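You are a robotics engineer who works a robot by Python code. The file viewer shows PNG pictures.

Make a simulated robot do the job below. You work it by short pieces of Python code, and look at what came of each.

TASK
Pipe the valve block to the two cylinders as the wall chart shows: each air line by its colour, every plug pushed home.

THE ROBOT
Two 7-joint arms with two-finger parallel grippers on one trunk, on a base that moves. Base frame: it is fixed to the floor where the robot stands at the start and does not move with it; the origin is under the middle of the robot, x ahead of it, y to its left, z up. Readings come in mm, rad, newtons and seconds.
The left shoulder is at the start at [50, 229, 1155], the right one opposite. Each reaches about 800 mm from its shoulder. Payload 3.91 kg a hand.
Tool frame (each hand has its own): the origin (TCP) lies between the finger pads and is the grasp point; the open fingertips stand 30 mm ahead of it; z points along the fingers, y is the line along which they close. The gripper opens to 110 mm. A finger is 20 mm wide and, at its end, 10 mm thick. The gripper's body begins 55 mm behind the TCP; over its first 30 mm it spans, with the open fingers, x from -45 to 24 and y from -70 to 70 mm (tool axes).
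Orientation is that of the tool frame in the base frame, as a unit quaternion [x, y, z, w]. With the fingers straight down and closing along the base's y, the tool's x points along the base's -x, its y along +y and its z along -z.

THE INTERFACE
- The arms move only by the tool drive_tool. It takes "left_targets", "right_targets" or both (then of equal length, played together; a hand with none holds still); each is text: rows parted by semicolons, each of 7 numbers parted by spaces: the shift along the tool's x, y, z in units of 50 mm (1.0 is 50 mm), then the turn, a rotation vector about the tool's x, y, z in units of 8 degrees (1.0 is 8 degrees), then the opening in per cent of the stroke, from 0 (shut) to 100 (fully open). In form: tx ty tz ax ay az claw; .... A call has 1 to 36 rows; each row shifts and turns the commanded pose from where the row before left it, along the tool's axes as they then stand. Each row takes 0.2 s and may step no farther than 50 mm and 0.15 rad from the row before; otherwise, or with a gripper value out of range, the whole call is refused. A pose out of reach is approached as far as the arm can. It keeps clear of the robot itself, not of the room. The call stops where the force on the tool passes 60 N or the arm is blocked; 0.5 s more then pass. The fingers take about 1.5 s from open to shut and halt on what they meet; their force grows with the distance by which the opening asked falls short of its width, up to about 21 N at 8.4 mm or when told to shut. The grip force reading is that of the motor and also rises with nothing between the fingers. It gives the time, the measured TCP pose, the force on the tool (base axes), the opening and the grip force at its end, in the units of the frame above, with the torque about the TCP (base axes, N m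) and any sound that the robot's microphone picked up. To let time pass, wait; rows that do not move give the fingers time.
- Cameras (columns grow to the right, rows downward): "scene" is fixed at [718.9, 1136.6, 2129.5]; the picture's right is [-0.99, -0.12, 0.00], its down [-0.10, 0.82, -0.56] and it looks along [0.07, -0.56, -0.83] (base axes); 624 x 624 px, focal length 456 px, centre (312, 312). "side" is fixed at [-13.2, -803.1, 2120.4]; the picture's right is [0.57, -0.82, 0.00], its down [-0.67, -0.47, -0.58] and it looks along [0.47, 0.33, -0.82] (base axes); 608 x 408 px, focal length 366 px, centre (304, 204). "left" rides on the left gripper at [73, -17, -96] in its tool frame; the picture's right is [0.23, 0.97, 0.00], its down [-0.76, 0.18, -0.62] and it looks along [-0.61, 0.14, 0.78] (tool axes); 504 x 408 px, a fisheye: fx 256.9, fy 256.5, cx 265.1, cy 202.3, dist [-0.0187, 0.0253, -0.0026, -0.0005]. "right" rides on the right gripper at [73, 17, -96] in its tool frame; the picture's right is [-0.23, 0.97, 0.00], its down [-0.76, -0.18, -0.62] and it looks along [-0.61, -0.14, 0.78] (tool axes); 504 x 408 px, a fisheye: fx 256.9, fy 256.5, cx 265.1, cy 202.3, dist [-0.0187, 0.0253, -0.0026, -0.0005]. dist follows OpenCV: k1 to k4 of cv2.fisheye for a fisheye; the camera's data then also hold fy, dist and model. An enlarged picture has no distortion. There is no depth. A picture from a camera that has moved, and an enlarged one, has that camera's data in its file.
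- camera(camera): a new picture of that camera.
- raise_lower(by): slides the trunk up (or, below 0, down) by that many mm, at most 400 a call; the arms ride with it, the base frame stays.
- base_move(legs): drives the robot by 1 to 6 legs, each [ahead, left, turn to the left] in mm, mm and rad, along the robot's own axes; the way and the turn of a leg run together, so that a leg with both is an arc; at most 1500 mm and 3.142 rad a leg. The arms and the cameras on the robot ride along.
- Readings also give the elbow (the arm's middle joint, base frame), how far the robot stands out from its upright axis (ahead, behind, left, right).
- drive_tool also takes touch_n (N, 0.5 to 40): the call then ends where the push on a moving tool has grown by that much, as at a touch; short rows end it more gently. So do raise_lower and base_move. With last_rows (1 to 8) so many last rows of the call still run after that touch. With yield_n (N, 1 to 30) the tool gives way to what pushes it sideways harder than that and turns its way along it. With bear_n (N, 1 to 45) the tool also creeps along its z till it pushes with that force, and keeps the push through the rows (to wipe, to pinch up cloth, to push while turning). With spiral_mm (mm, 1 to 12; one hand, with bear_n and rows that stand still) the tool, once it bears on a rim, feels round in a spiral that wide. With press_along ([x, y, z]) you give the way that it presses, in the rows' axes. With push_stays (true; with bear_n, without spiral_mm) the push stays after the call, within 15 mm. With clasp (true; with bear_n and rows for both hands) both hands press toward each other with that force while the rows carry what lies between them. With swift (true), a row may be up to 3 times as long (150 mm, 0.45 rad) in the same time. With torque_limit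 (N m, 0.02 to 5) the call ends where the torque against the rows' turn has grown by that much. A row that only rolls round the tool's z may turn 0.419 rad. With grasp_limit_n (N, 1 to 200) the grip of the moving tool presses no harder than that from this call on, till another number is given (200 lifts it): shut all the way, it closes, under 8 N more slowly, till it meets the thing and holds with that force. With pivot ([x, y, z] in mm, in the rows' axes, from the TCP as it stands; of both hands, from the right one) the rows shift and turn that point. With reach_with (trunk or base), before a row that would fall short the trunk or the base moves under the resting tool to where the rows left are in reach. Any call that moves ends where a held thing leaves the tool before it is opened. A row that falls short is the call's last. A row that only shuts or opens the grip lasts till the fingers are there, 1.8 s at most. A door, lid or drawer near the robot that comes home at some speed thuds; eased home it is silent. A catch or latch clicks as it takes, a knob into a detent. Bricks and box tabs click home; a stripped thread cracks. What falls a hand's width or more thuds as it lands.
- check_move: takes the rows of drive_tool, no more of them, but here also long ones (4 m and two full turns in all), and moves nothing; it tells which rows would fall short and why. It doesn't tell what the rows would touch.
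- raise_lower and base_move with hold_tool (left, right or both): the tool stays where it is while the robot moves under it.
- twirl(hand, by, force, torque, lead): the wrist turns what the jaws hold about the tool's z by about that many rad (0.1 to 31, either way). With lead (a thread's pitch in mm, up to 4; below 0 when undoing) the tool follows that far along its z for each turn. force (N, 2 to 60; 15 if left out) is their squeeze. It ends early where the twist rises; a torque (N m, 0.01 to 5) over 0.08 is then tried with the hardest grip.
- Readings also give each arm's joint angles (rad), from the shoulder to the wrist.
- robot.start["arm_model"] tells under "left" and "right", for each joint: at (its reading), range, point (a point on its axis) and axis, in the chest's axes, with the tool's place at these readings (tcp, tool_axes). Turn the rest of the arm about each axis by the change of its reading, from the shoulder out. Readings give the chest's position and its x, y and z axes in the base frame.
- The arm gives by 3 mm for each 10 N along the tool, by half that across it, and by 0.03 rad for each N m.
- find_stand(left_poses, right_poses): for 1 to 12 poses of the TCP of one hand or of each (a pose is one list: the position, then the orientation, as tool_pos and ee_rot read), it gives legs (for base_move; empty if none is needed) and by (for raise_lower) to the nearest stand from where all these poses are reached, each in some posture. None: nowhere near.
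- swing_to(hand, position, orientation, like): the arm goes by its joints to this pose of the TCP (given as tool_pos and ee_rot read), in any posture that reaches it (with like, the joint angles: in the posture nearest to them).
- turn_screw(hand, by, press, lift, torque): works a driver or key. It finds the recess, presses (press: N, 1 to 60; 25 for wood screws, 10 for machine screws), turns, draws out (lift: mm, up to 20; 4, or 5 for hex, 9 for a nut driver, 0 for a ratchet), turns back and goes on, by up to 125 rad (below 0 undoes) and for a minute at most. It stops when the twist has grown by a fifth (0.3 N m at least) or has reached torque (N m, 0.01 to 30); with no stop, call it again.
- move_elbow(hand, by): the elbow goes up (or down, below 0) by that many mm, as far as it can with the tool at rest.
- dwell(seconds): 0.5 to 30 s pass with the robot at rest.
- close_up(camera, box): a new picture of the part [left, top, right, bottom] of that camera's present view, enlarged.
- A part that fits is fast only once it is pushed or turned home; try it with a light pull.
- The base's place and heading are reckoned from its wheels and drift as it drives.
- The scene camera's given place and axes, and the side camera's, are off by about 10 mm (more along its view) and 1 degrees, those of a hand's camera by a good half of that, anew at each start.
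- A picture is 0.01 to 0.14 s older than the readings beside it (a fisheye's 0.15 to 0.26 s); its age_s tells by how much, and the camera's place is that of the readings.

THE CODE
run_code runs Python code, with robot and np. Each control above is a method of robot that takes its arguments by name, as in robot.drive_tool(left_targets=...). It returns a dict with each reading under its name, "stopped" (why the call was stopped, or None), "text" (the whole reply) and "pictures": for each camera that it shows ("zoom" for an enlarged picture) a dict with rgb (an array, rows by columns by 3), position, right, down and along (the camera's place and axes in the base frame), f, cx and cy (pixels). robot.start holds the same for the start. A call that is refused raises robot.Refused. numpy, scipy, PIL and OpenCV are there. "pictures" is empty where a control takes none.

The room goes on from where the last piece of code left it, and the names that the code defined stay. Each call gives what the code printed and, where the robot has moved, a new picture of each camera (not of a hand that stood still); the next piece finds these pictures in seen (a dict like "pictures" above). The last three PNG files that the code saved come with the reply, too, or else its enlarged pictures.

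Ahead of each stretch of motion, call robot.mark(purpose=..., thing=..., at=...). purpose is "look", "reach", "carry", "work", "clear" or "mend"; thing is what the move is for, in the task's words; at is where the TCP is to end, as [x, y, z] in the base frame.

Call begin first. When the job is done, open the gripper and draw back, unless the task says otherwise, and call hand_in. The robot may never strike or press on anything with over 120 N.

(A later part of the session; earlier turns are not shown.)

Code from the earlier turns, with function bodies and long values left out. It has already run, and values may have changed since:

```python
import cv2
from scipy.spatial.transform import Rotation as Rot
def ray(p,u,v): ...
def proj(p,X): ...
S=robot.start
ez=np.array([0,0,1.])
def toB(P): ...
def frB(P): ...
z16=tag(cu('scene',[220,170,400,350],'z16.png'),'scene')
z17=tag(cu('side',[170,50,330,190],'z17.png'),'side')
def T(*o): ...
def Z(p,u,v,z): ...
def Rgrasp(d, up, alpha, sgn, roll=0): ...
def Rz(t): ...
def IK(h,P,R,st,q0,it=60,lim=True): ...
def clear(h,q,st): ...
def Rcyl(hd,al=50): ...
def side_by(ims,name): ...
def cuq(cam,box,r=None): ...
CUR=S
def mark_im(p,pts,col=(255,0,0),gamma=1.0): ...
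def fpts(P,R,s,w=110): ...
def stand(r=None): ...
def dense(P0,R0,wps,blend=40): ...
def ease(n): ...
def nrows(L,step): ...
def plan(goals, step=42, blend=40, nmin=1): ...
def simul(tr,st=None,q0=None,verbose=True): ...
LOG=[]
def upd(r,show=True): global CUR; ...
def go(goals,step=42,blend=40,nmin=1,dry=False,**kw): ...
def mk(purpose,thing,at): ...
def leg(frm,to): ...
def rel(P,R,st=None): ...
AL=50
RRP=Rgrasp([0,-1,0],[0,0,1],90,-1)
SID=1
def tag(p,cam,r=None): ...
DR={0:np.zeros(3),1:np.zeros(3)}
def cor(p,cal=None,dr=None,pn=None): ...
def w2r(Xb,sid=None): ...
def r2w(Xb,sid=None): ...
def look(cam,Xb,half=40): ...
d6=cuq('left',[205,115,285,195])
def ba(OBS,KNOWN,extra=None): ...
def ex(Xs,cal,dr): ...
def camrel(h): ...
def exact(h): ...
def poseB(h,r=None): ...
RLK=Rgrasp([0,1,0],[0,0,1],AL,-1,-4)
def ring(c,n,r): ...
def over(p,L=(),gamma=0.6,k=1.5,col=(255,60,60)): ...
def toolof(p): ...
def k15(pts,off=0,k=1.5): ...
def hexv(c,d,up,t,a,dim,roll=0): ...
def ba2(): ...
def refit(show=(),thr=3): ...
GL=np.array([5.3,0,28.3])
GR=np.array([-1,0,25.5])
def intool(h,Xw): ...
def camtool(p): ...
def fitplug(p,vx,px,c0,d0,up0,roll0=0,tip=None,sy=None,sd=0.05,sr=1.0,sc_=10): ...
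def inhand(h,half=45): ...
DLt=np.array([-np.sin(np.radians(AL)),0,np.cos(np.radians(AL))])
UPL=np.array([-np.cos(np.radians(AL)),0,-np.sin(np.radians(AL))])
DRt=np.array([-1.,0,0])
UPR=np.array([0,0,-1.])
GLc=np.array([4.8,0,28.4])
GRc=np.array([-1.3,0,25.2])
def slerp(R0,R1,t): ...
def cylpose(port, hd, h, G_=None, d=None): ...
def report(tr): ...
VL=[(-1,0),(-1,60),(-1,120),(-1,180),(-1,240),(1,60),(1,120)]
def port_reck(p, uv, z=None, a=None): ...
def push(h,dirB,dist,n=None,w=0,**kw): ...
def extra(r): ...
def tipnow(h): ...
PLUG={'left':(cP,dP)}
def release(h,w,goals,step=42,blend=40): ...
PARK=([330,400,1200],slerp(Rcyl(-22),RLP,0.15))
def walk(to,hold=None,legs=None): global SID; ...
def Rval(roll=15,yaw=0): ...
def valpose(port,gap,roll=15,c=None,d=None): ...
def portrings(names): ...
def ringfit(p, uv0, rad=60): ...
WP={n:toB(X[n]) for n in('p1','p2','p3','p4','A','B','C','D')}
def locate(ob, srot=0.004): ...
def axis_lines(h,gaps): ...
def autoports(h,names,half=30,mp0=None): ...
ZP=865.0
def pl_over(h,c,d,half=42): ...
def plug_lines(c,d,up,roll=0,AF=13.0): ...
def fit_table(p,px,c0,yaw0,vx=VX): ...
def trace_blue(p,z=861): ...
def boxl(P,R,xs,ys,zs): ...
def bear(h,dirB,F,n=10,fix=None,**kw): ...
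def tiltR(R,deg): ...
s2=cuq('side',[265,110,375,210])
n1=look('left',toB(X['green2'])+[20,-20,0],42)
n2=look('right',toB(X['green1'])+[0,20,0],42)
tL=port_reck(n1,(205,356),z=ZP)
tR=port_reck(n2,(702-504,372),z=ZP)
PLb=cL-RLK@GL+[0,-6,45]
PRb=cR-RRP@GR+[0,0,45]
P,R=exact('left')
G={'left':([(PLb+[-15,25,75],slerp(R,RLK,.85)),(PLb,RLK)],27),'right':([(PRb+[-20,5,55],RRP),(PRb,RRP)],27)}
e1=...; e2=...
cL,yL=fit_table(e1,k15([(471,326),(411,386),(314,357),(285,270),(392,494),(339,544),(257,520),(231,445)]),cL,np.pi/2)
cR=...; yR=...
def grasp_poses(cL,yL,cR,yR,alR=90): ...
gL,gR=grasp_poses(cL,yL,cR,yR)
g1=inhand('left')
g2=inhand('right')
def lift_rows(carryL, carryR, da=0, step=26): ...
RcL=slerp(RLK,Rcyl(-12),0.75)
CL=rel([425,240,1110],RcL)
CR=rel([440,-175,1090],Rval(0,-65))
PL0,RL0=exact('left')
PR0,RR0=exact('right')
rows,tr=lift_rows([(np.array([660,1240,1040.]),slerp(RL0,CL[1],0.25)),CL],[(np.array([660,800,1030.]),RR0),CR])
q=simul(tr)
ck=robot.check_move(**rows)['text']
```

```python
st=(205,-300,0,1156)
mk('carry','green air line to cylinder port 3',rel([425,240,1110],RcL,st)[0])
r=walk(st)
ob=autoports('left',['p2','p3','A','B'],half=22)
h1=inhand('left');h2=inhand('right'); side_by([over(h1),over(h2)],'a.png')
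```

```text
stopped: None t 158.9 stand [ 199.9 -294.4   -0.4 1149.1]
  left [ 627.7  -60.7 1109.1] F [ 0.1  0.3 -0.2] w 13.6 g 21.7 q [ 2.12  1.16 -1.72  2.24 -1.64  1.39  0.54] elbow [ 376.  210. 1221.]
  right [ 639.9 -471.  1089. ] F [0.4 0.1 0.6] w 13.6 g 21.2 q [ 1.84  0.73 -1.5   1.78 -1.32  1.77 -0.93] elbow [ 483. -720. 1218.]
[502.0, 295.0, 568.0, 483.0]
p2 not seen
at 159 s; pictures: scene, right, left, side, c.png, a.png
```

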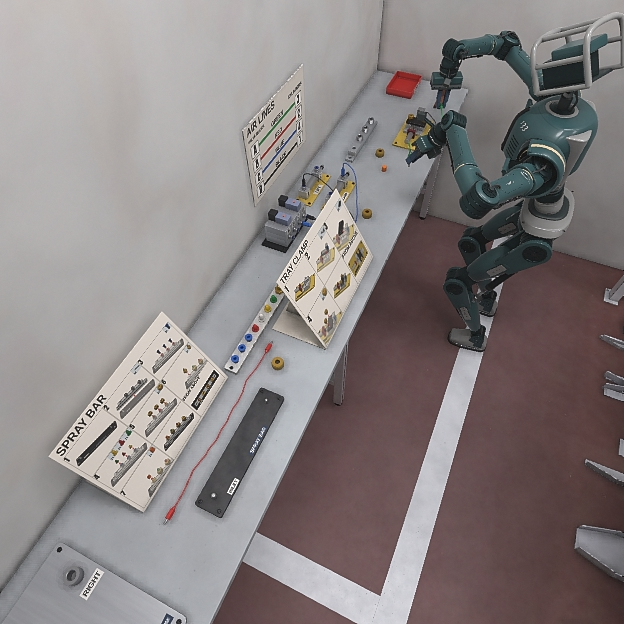

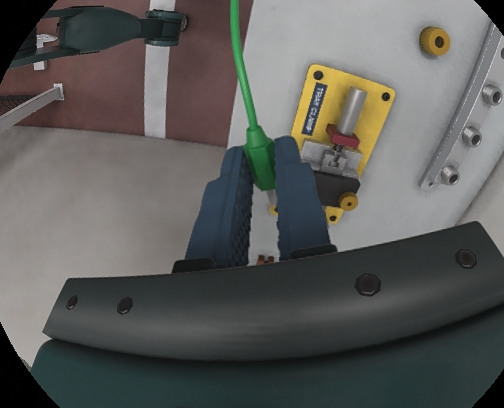

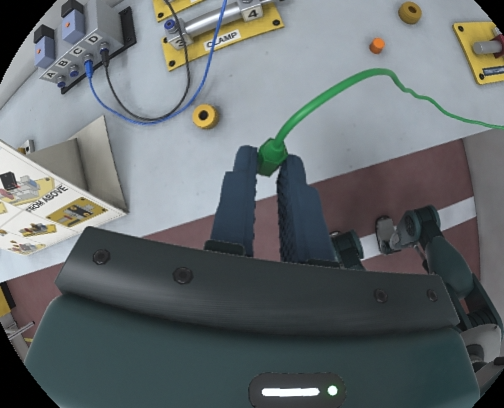

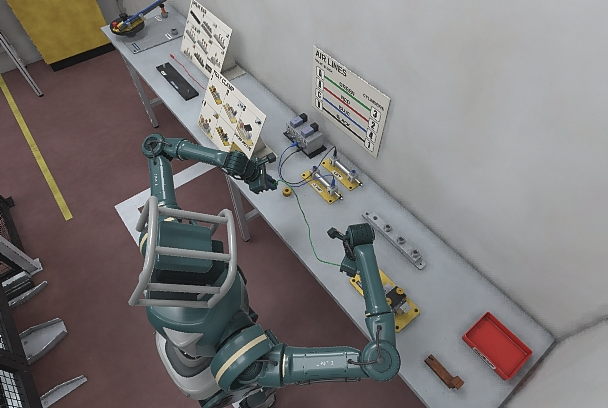

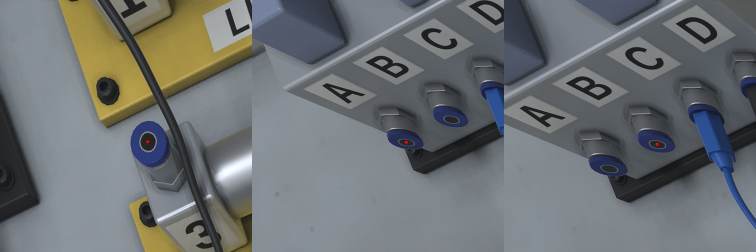

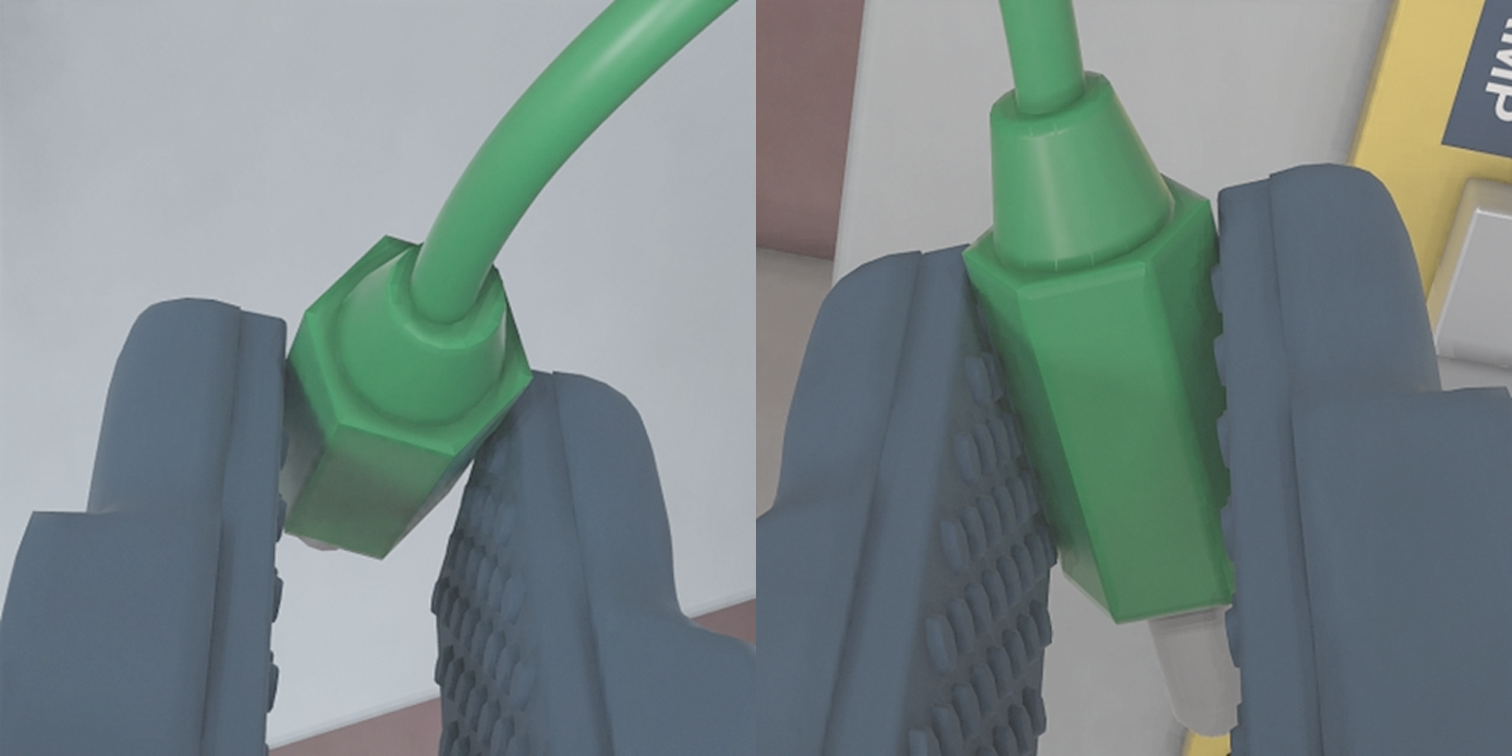

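```python
mp=locate(ob); print('p3',mp(WP['p3']),w2r(WP['p3']))
sh=mp(WP['p3'])-w2r(WP['p3']); DR[SID][:2]-=frB(sh)[:2]; print(w2r(WP['p3']))
cP,dP,uP=fitplug(h1,VL,k15([(533,377),(454,455),(341,423),(305,314),(386,236),(383,559),(286,532)]),GLc,DLt,UPL,sy=0.3,sc_=1.5); PLUG['left']=(cP,dP)
cR_,dR_,uR_=fitplug(h2,[(-1,0),(-1,60),(-1,120),(-1,180),(1,60),(1,120),(1,180)],k15([(1208,198),(1145,262),(1017,289),(964,255),(1231,603),(1115,624),(1063,570)],756),GRc,DRt,UPR,sy=0.3,sc_=1.5,sd=0.01); PLUG['right']=(cR_,dR_)
def along_ray(p1,uv,p2,mask):
    o,d=ray(cor(p1),*uv); q=cor(p2); hits=[]
    for z in np.arange(858,1030,0.5):
        Xx=o+d*(z-o[2])/d[2]; u=proj(q,Xx)
        if 0<=u[0]<mask.shape[1]-1 and 0<=u[1]<mask.shape[0]-1 and mask[int(round(u[1])),int(round(u[0]))]: hits.append(toB(Xx))
    if not hits: return []
    hits=np.array(hits); gs=np.split(hits,np.nonzero(np.diff(hits[:,2])>1.1)[0]+1); return [g.mean(0).round().tolist() for g in gs]
v2=cuq('left',[130,0,260,130]); im=v2['rgb'].astype(float); mk_=(im.max(2)<60)
for uv in k15([(464,315),(445,350),(425,375),(400,400),(370,422),(330,445)]): print('black',along_ray(s2,uv,v2,mk_))
mb=((im[...,2]-im[...,0])/(im.sum(2)+30)>0.2)
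for uv in k15([(480,401),(440,414),(400,430),(360,452),(320,468)]): print('blue',along_ray(s2,uv,v2,mb))
side_by([over(v2),(mk_*255).astype(np.uint8)[...,None].repeat(3,2)],'a.png')
```

```text
shift [-1.27 -3.67 -1.34] rot [-0.02  0.01  0.25] sd [0.98 0.71 1.07] res [ 0.   0.   0.1 -0.1 -0.1  0. ]
p3 [906.343  23.317 919.836] [906.67   27.13  921.115]
[906.336  23.318 921.115]
plug in tool [ 5.41  0.24 27.51] dir [-0.771 -0.004  0.637] alpha 50.4 roll 4.7 rms 0.35
plug in tool [ 0.27  0.09 23.84] dir [-1.     0.002 -0.008] alpha 90.5 roll 0.5 rms 0.76
black [[930.0, 15.0, 949.0], [927.0, 11.0, 954.0], [920.0, 4.0, 966.0]]
black [[912.0, 13.0, 926.0], [909.0, 9.0, 932.0]]
black [[904.0, 24.0, 895.0], [901.0, 21.0, 901.0], [898.0, 16.0, 907.0], [894.0, 12.0, 913.0], [850.0, -39.0, 993.0], [831.0, -61.0, 1026.0], [829.0, -63.0, 1029.0]]
black [[886.0, 30.0, 876.0], [878.0, 20.0, 892.0], [874.0, 16.0, 898.0], [861.0, -1.0, 923.0]]
black [[856.0, 26.0, 878.0], [852.0, 21.0, 885.0], [779.0, -70.0, 1027.0]]
black [[827.0, 35.0, 865.0], [823.0, 30.0, 872.0]]
blue [[866.0, -76.0, 989.0]]
blue [[842.0, -65.0, 984.0], [820.0, -90.0, 1024.0]]
blue [[824.0, -45.0, 961.0]]
blue [[811.0, -19.0, 922.0]]
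blue [[797.0, 7.0, 890.0]]
at 159 s; pictures: a.png
```

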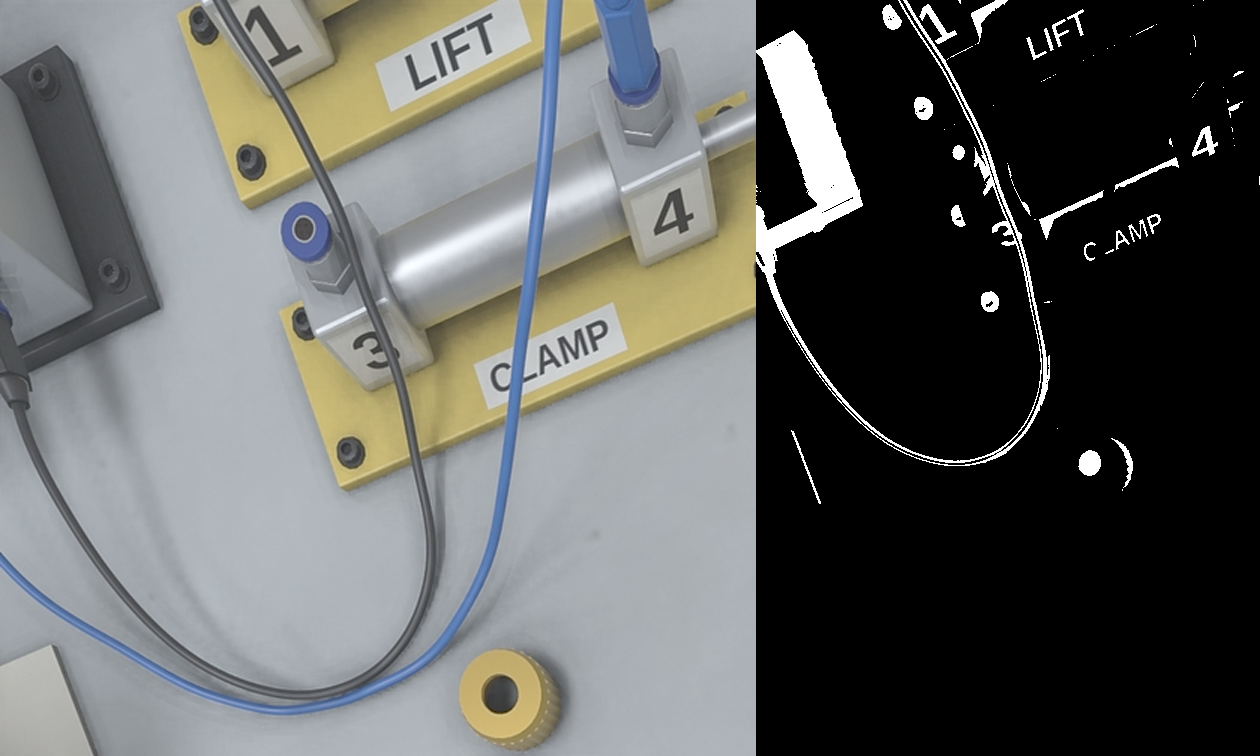

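```python
PL0,RL0=exact('left'); PR0,RR0=exact('right')
Ph,Rh=cylpose('p3',-15,30,cP,dP)
G={'left':([([810,25,1085],slerp(RL0,Rh,0.9)),(Ph+[-10,0,35],Rh),(Ph,Rh)],0),
   'right':([([690,-370,1095],Rval(0,-58)),([725,-285,1075],Rval(0,-52))],0)}
rows,tr=plan(G,step=28); report(tr); ck=robot.check_move(**rows)['text']; print(ck)
if 'every row' in ck:
    mk('carry','green air line to cylinder port 3',Ph)
    r=go(G,step=28)
    h1=inhand('left',50); L=portrings(['p3'])
    s1=look('scene',WP['p3']+[0,0,30],30); s2_=look('side',WP['p3']+[0,0,30],24)
    side_by([over(h1,L)],'a.png'); side_by([over(s1,L,k=1.2),over(s2_,L,k=1.5)],'b.png')
```

```text
plug distance [405, 403, 400, 398, 396, 396, 397, 396, 393, 388, 381, 375, 369, 366]
every row is in reach
left 14 rows ok True min clr(placard,wall,table) [105. 208. 140.] margin 0.65 q [ 1.63  0.9  -1.79  1.3  -1.68  0.55  0.26] elbow [ 460.  164. 1157.]
right 14 rows ok True min clr(placard,wall,table) [426. 247. 236.] margin 0.24 q [ 1.79  0.06 -1.53  1.07 -1.4   1.72 -1.22] elbow [ 551. -526. 1217.]
stopped: None t 162.2 stand [ 199.5 -295.2   -0.4 1146.5]
  left [881.   30.2 990.4] F [0.5 0.3 0.2] w 13.6 g 20.5 q [ 1.64  0.91 -1.79  1.31 -1.68  0.55  0.26] elbow [ 458.  163. 1155.]
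  right [ 725.  -284.7 1074.4] F [-0.4  0.5  0.6] w 13.6 g 20.9 q [ 1.79  0.06 -1.52  1.07 -1.42  1.73 -1.22] elbow [ 551. -527. 1214.]
  err left [-1.6  0.2  0.2] [0.01 0.19 0.2 ]
  err right [ 0.   0.3 -0.6] [-0.08 -0.32  0.04]
at 162 s; pictures: scene, right, left, side, a.png, b.png
```

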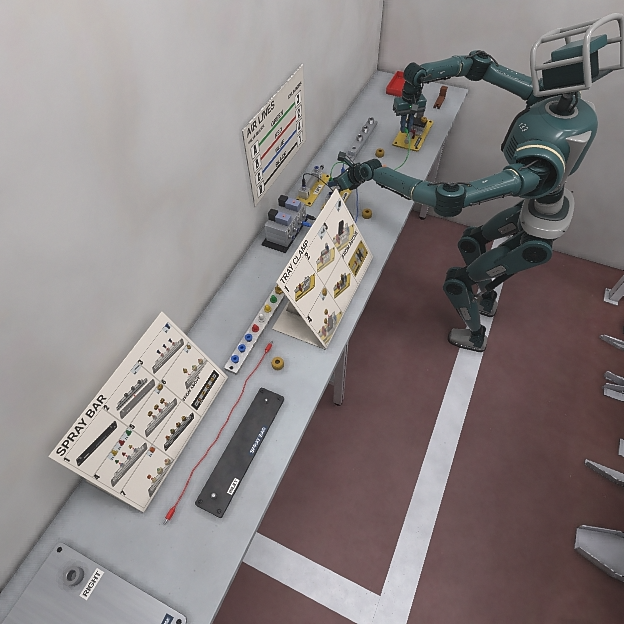

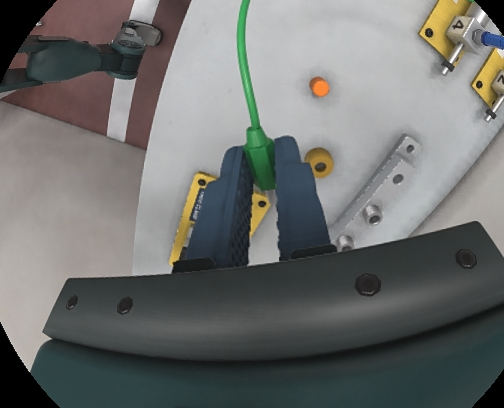

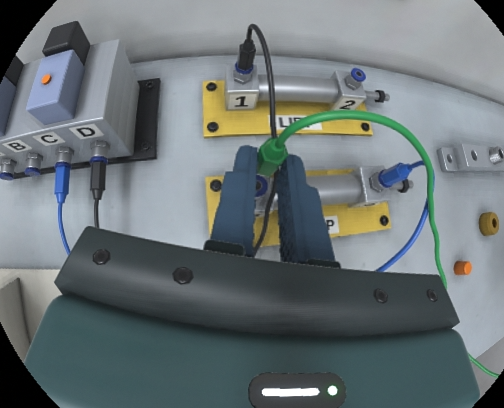

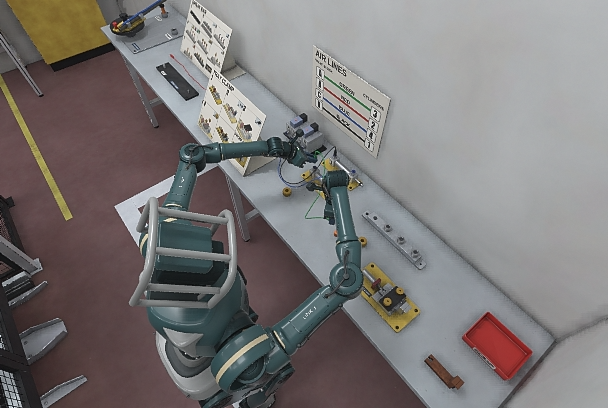

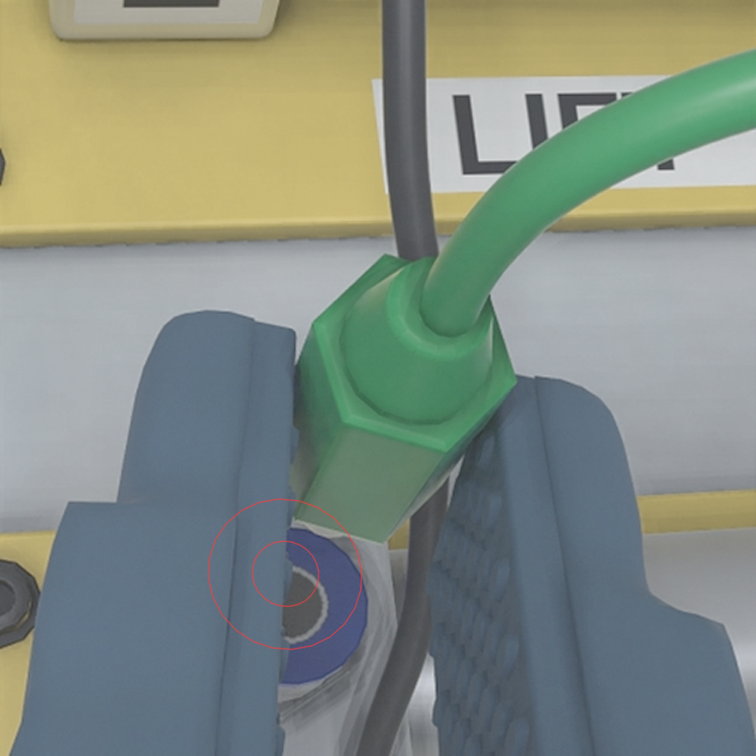

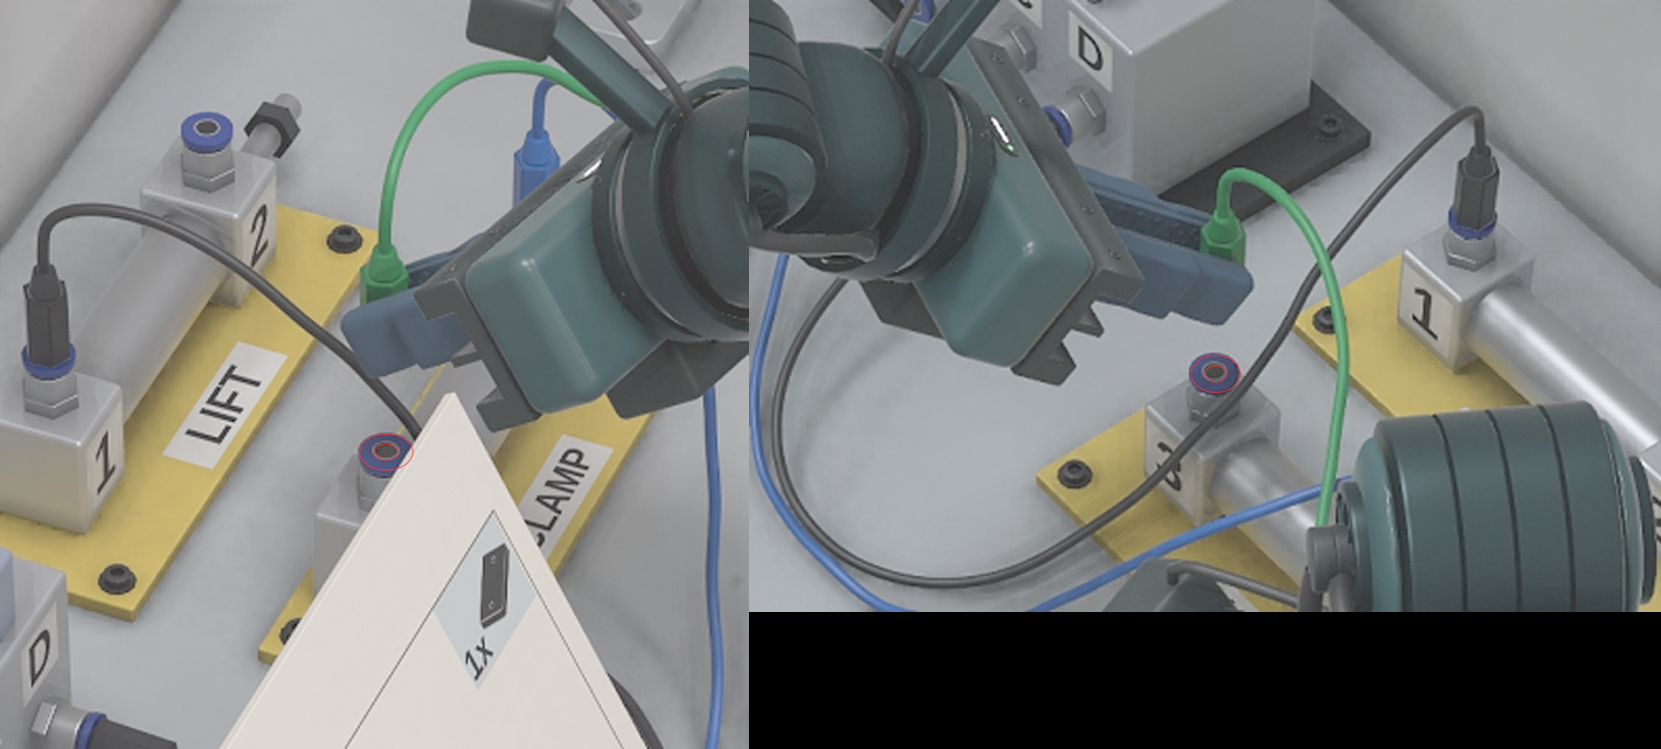

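```python
uv=np.array(k15([(292,605)])[0]); pt=port_reck(h1,uv,z=921.3); tip=tipnow('left')
ct,e=T((s1,*k15([(384,253)],0,1.2)[0]),(s2_,*k15([(1223,214)],749,1.5)[0])); print('hand cam',pt-tip,'fixed cams',WP['p3']-ct,e)
c1_=(pt-tip)[:2]; c2_=(WP['p3']-ct)[:2]
P,R=exact('left'); cor_=np.r_[0.65*c1_+0.35*c2_+[-0.5,0.2],0]; print(cor_)
if np.linalg.norm(c1_-c2_)<2.5:
    Pn=P+cor_+[0,0,pt[2]+4-tip[2]]
    mk('carry','green air line to cylinder port 3',Pn)
    r=go({'left':([(P+cor_+[0,0,-12],R),(Pn,R)],0)},step=10,blend=8)
    h1=inhand('left',50); g=tipnow('left')[2]-pt[2]; print(g)
    s1=look('scene',WP['p3']+[0,0,20],26)
    side_by([over(h1,axis_lines('left',[(g,3.6),(g,8.3)])),over(s1,k=1.2)],'a.png')
```

```text
hand cam [ -1.857  -0.632 -29.896] fixed cams [ -1.375  -0.726 -76.247] [0.3, 0.3]
[-2.189 -0.465  0.   ]
left 4 rows ok True min clr(placard,wall,table) [104. 211. 114.] margin 0.76 q [ 1.6   0.91 -1.81  1.31 -1.72  0.5   0.29] elbow [ 459.  164. 1147.]
stopped: None t 163.3 stand [ 199.6 -295.2   -0.4 1146.5]
  left [878.7  30.5 963. ] F [-0.7 -0.2 -0.8] w 13.6 g 21.2 q [ 1.59  0.91 -1.8   1.31 -1.72  0.5   0.29] elbow [ 461.  163. 1145.]
  right [ 724.7 -284.5 1074.2] F [ 0.4  0.3 -0.3] w 13.6 g 21.5 q [ 1.79  0.06 -1.52  1.07 -1.42  1.73 -1.22] elbow [ 551. -527. 1214.]
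  err left [-0.1  0.8 -1.5] [-0.08 -0.07 -0.08]
2.4967495173774523
at 163 s; pictures: scene, left, side, a.png
```

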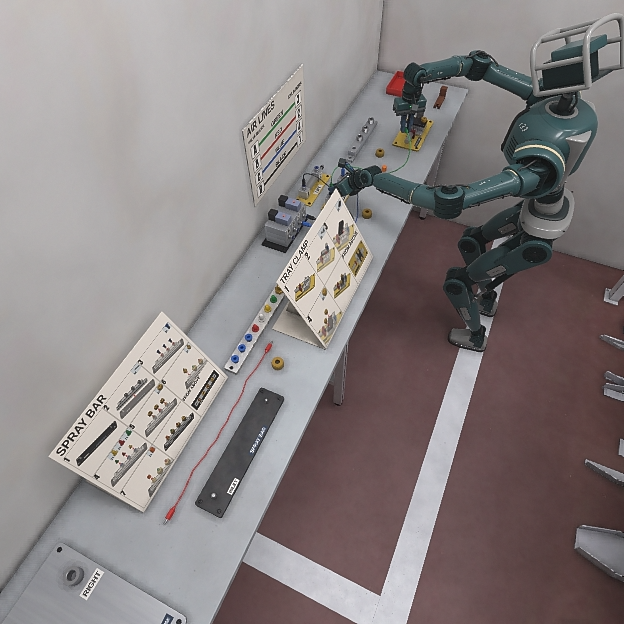

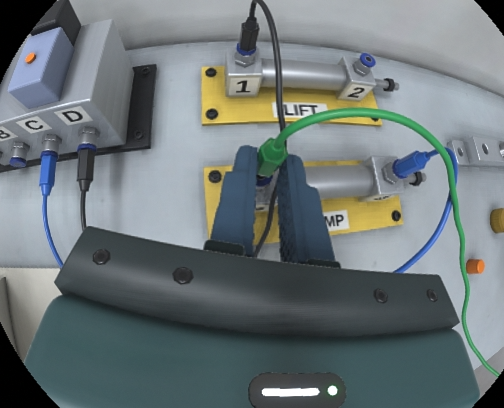

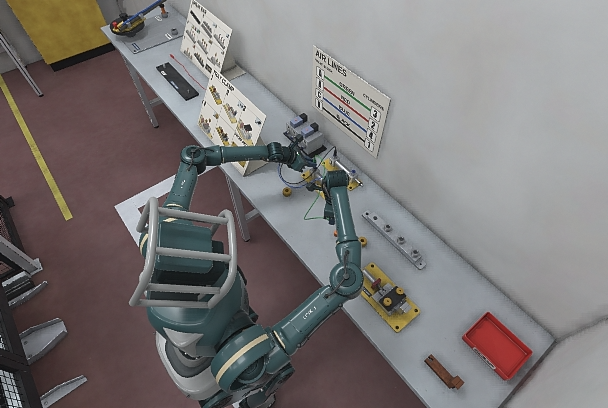

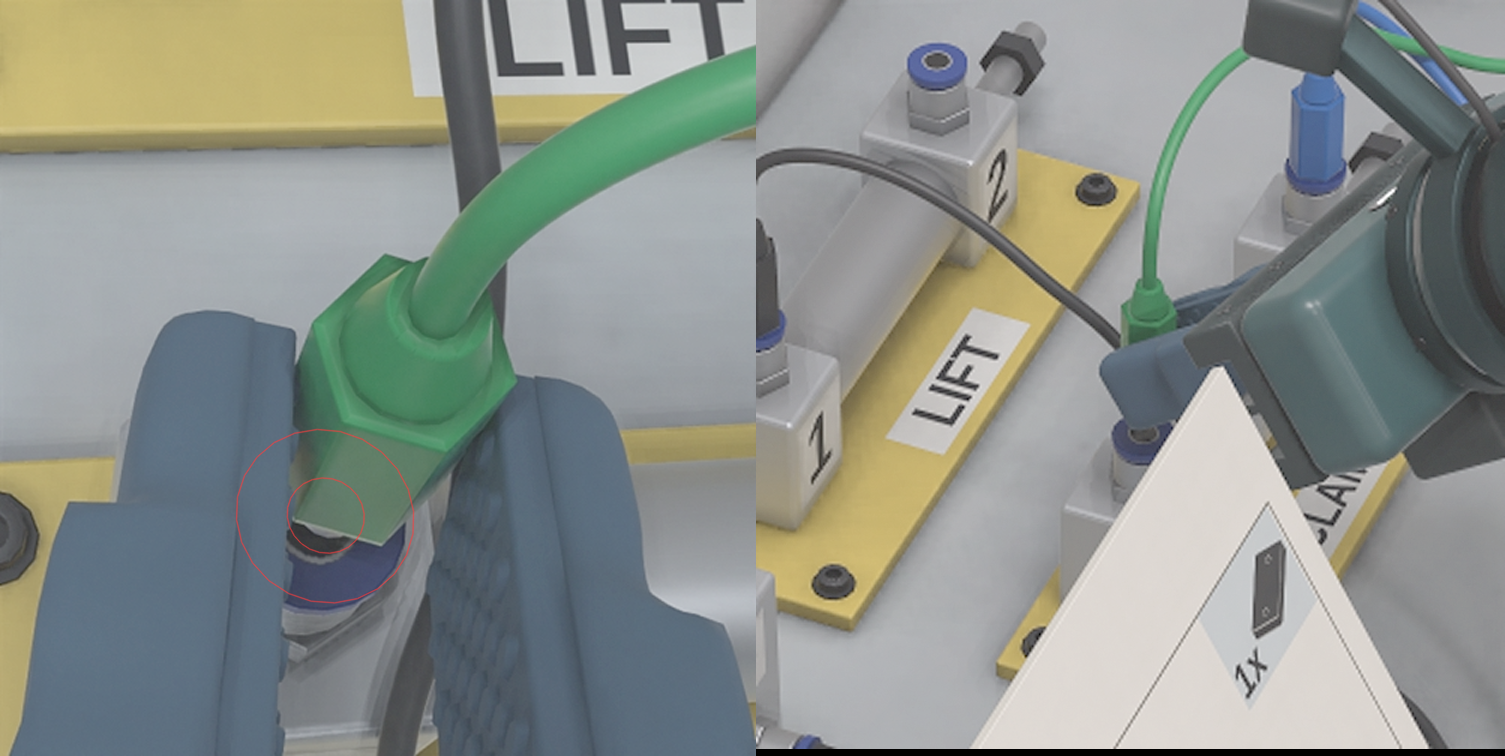

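```python
mk('work','green plug into cylinder port 3',exact('left')[0]+[0,0,-16])
r=bear('left',[0,0,-1],18,n=10,fix=[-0.2,0.7,0])
print('depth',tipnow('left')-pt)
i1=over(inhand('left',50))
if 'snap' in r['text']:
    mk('work','light pull on green plug in port 3',exact('left')[0]+[0,0,1])
    r=push('left',[0,0,1],16,n=8,touch_n=23)
    print('depth',tipnow('left')-pt)
side_by([i1,over(inhand('left',50))],'a.png')
```

```text
stopped: None | moved [ -0.4  -1.1 -17.3] turn [-0.3 -1.4 -0.1] F [-3.9 -0.  16.1] w 13.6
  >> heard: snap
depth [  0.156  -0.548 -14.157]
stopped: None | moved [1.4 0.9 1.1] F [ 1.5 -2.2 -2.8] w 13.5
depth [  0.573   0.672 -13.712]
at 167 s; pictures: scene, left, side, a.png
```

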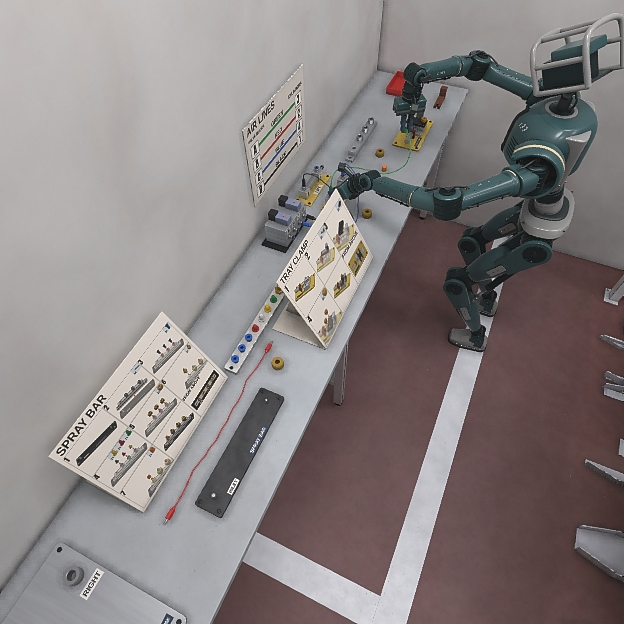

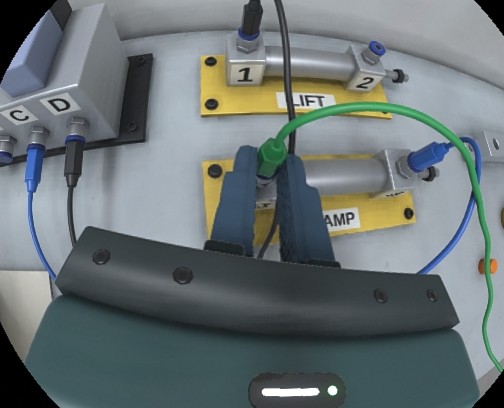

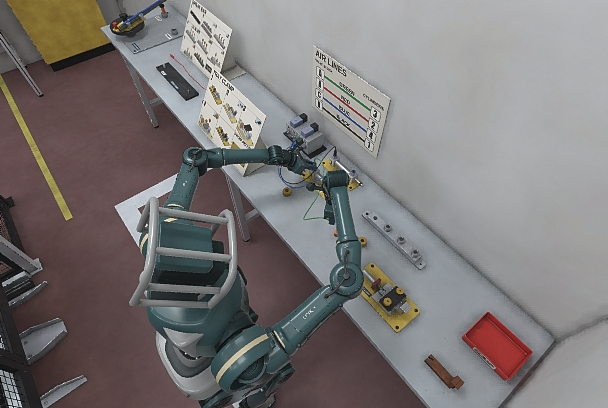

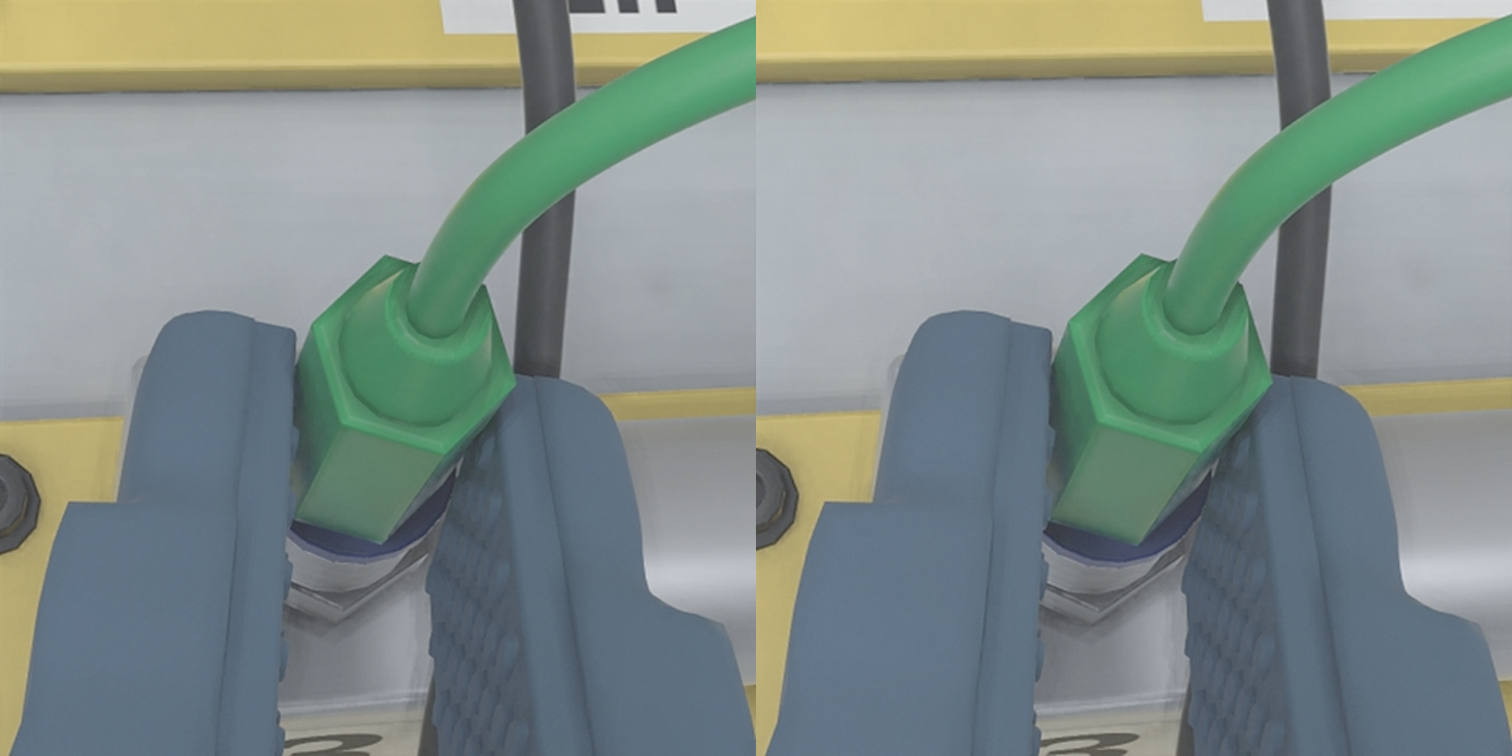

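```python
P,R=exact('left'); Pk,Rk=rel(*PARK)
mk('clear','green plug in cylinder port 3',Pk)
G={'left':([(P-R[:,2]*50+[0,0,8],R),(P-R[:,2]*130+[0,0,15],slerp(R,Rk,0.1)),(Pk,Rk)],27)}
r=release('left',23,G,step=38)
st=(440,160,0,1150)
PR0,RR0=exact('right'); q=np.array(CUR['right_joint angles']); s0=np.array(stand()); okk=True
for t in np.linspace(0,1,8):
    s_=s0+(np.array(st)-s0)*t
    q,ok=IK('right',PR0,RR0,s_,q); okk&=ok; print(ok,q.round(2),clear('left',np.array(CUR['left_joint angles']),s_))
s1=look('scene',WP['p3']+[0,0,20],26); side_by([over(s1,k=1.2)],'a.png')
if okk:
    mk('carry','green air line to valve port A',PR0)
    r=walk(st,hold='right')
    ob=autoports('left',['A','B','p2'],half=20)
```

```text
left 14 rows ok True min clr(placard,wall,table) [101. 220. 106.] margin 0.34 q [ 2.23  1.7  -1.37  2.09 -1.25  1.67 -0.07] elbow [ 235.  243. 1137.]
stopped: None t 171.0 stand [ 199.5 -295.4   -0.4 1147.1]
  left [ 531.6  101.7 1200.9] F [ 0.2  0.6 -0.3] w 29.8 g 0.1 q [ 2.21  1.7  -1.35  2.09 -1.25  1.67 -0.07] elbow [ 234.  244. 1137.]
  right [ 724.6 -284.6 1074.3] F [ 0.1  0.4 -0.8] w 13.6 g 21.1 q [ 1.79  0.06 -1.52  1.07 -1.41  1.72 -1.22] elbow [ 552. -522. 1213.]
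True [ 1.79  0.06 -1.53  1.07 -1.41  1.72 -1.22] [312. 536. 225.]
True [ 1.79  0.32 -1.51  1.42 -1.39  1.73 -1.12] [274. 502. 225.]
True [ 1.79  0.56 -1.49  1.68 -1.37  1.74 -1.1 ] [245. 468. 226.]
True [ 1.8   0.8  -1.47  1.88 -1.34  1.76 -1.13] [218. 434. 226.]
True [ 1.8   1.04 -1.45  2.03 -1.33  1.8  -1.22] [193. 400. 227.]
True [ 1.81  1.28 -1.43  2.11 -1.32  1.84 -1.37] [170. 366. 227.]
True [ 1.83  1.52 -1.42  2.14 -1.33  1.9  -1.57] [147. 332. 227.]
True [ 1.84  1.72 -1.4   2.1  -1.38  1.96 -1.82] [129. 298. 228.]
stopped: None t 181.8 stand [ 440.3  165.7    0.6 1144. ]
  left [ 764.4  569.1 1202. ] F [-0.5 -0.3 -0.5] w 29.8 g 0.0 q [ 2.21  1.69 -1.35  2.08 -1.24  1.68 -0.06] elbow [ 466.  707. 1136.]
  right [ 730.3 -275.2 1074.2] F [ 0.4 -0.1 -0.7] w 13.6 g 20.7 q [ 1.75  1.71 -1.3   2.09 -1.36  1.97 -1.82] elbow [ 471. -372. 1144.]
[365.0, 295.0, 598.0, 598.0]
p2 not seen
at 182 s; pictures: scene, right, left, side, a.png, c.png
```

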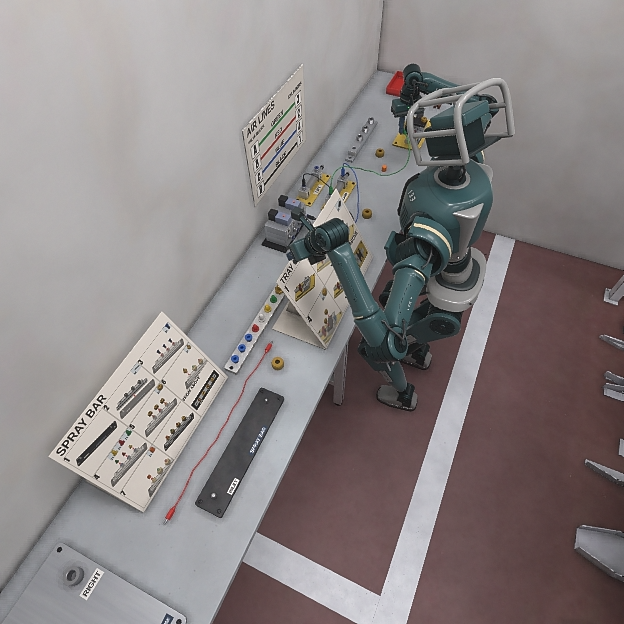

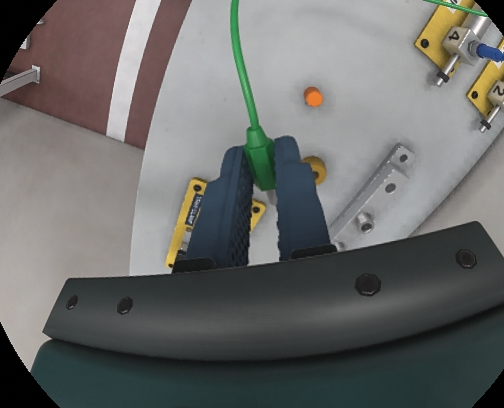

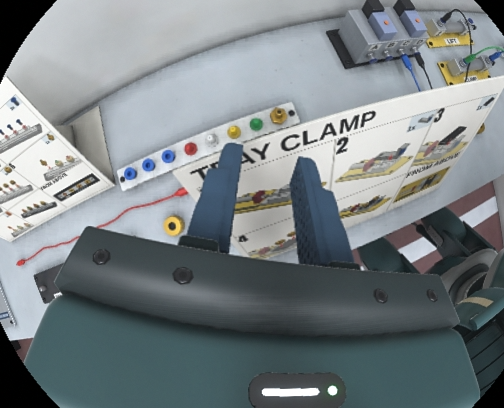

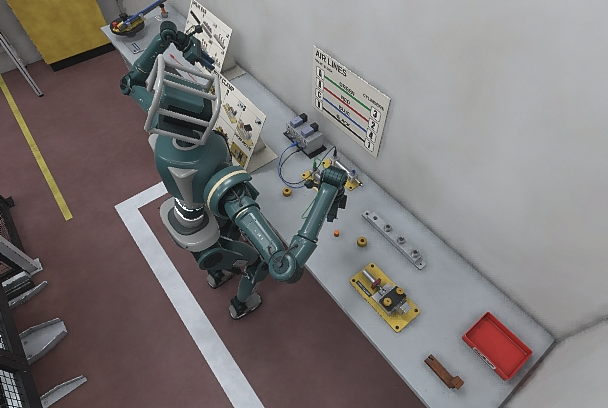

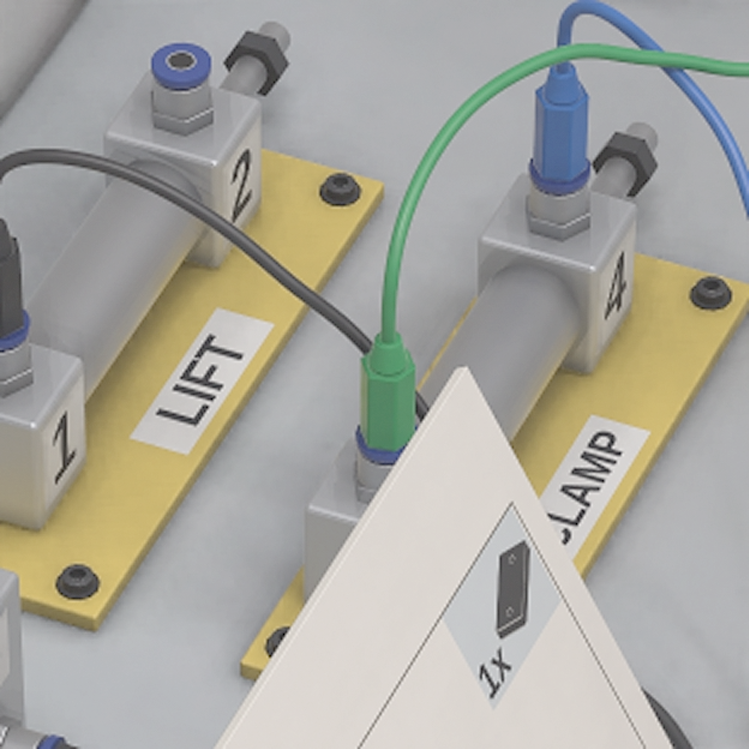

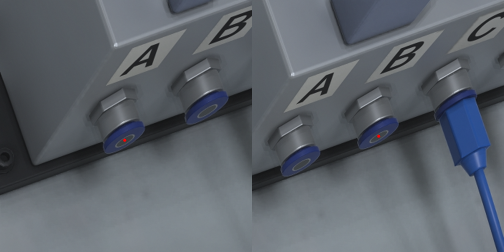

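```python
pD=[r_ for r_ in LOG if abs(r_['clock']-49.5)<0.11][0]['pictures']['right']
print('foot corner',Z(pD,314,51,861),'stay corner',Z(pD,412,27,861),'stay edge',Z(pD,408,0,861))
print('stay from side',Z(z17,352,283,861))
def onb(p,u,v,b):
    o,d=ray(cor(p),u,v); o=toB(o); d=toB(d); return o+d*(b-o[1])/d[1]
bs=Z(z17,352,283,861)[1]
print('stay upper',onb(z17,333,255,bs), 'from s2', Z(s2,*k15([(127,230)])[0],861), onb(s2,*k15([(86,156)])[0],Z(s2,*k15([(127,230)])[0],861)[1]))
pB=[r_ for r_ in LOG if abs(r_['clock']-65.1)<0.11]
pP=[r_ for r_ in LOG if abs(r_['clock']-73.6)<0.11][0]['pictures']['left']
im=cv2.resize(pP['rgb'][170:260,120:230],None,fx=6,fy=6,interpolation=cv2.INTER_CUBIC); 
side_by([im,cv2.resize(d6['rgb'],None,fx=1,fy=1),cv2.resize(S['pictures']['side']['rgb'][120:185,225:290],None,fx=8,fy=8,interpolation=cv2.INTER_CUBIC)],'a.png')
mp=locate(ob); print(mp(WP['A']),w2r(WP['A']))
```

```text
Traceback (most recent call last):
  File "code90", line 2, in <module>
    pD=[r_ for r_ in LOG if abs(r_['clock']-49.5)<0.11][0]['pictures']['right']
       ~~~~~~~~~~~~~~~~~~~~~~~~~~~~~~~~~~~~~~~~~~~~~~~~~~~~~~~~~~~~~~~^^^^^^^^^
KeyError: 'right'
at 182 s; pictures: none, as the robot has not moved
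```

```python
def onb(p,u,v,b):
    o,d=ray(cor(p),u,v); o=toB(o); d=toB(d); return o+d*(b-o[1])/d[1]
f0=Z(s2,*k15([(127,230)])[0],861); print('stay foot right',f0,Z(z17,352,283,861),'upper',onb(s2,*k15([(86,156)])[0],f0[1]))
f1=Z(z16,231,486,861); print('stay foot left',f1,'upper',onb(z16,240,455,f1[1]))
mp=locate(ob); print(mp(WP['A']),w2r(WP['A']))
q1=cuq('side',[235,125,295,180]); side_by([over(q1)],'a.png')
```

```text
stay foot right [835.777 301.656 861.   ] [838.346 303.255 861.   ] upper [809.105 301.656 954.8  ]
stay foot left [836.03  551.212 861.   ] upper [822.072 551.212 919.734]
shift [-1.91 -2.01  2.81] rot [-0.01 -0.    0.07] sd [1.35 2.38 3.15] res [ 0.  -0.1 -0.1  0.1]
[941.906 276.8   906.992] [943.874 278.809 904.185]
at 182 s; pictures: a.png
```

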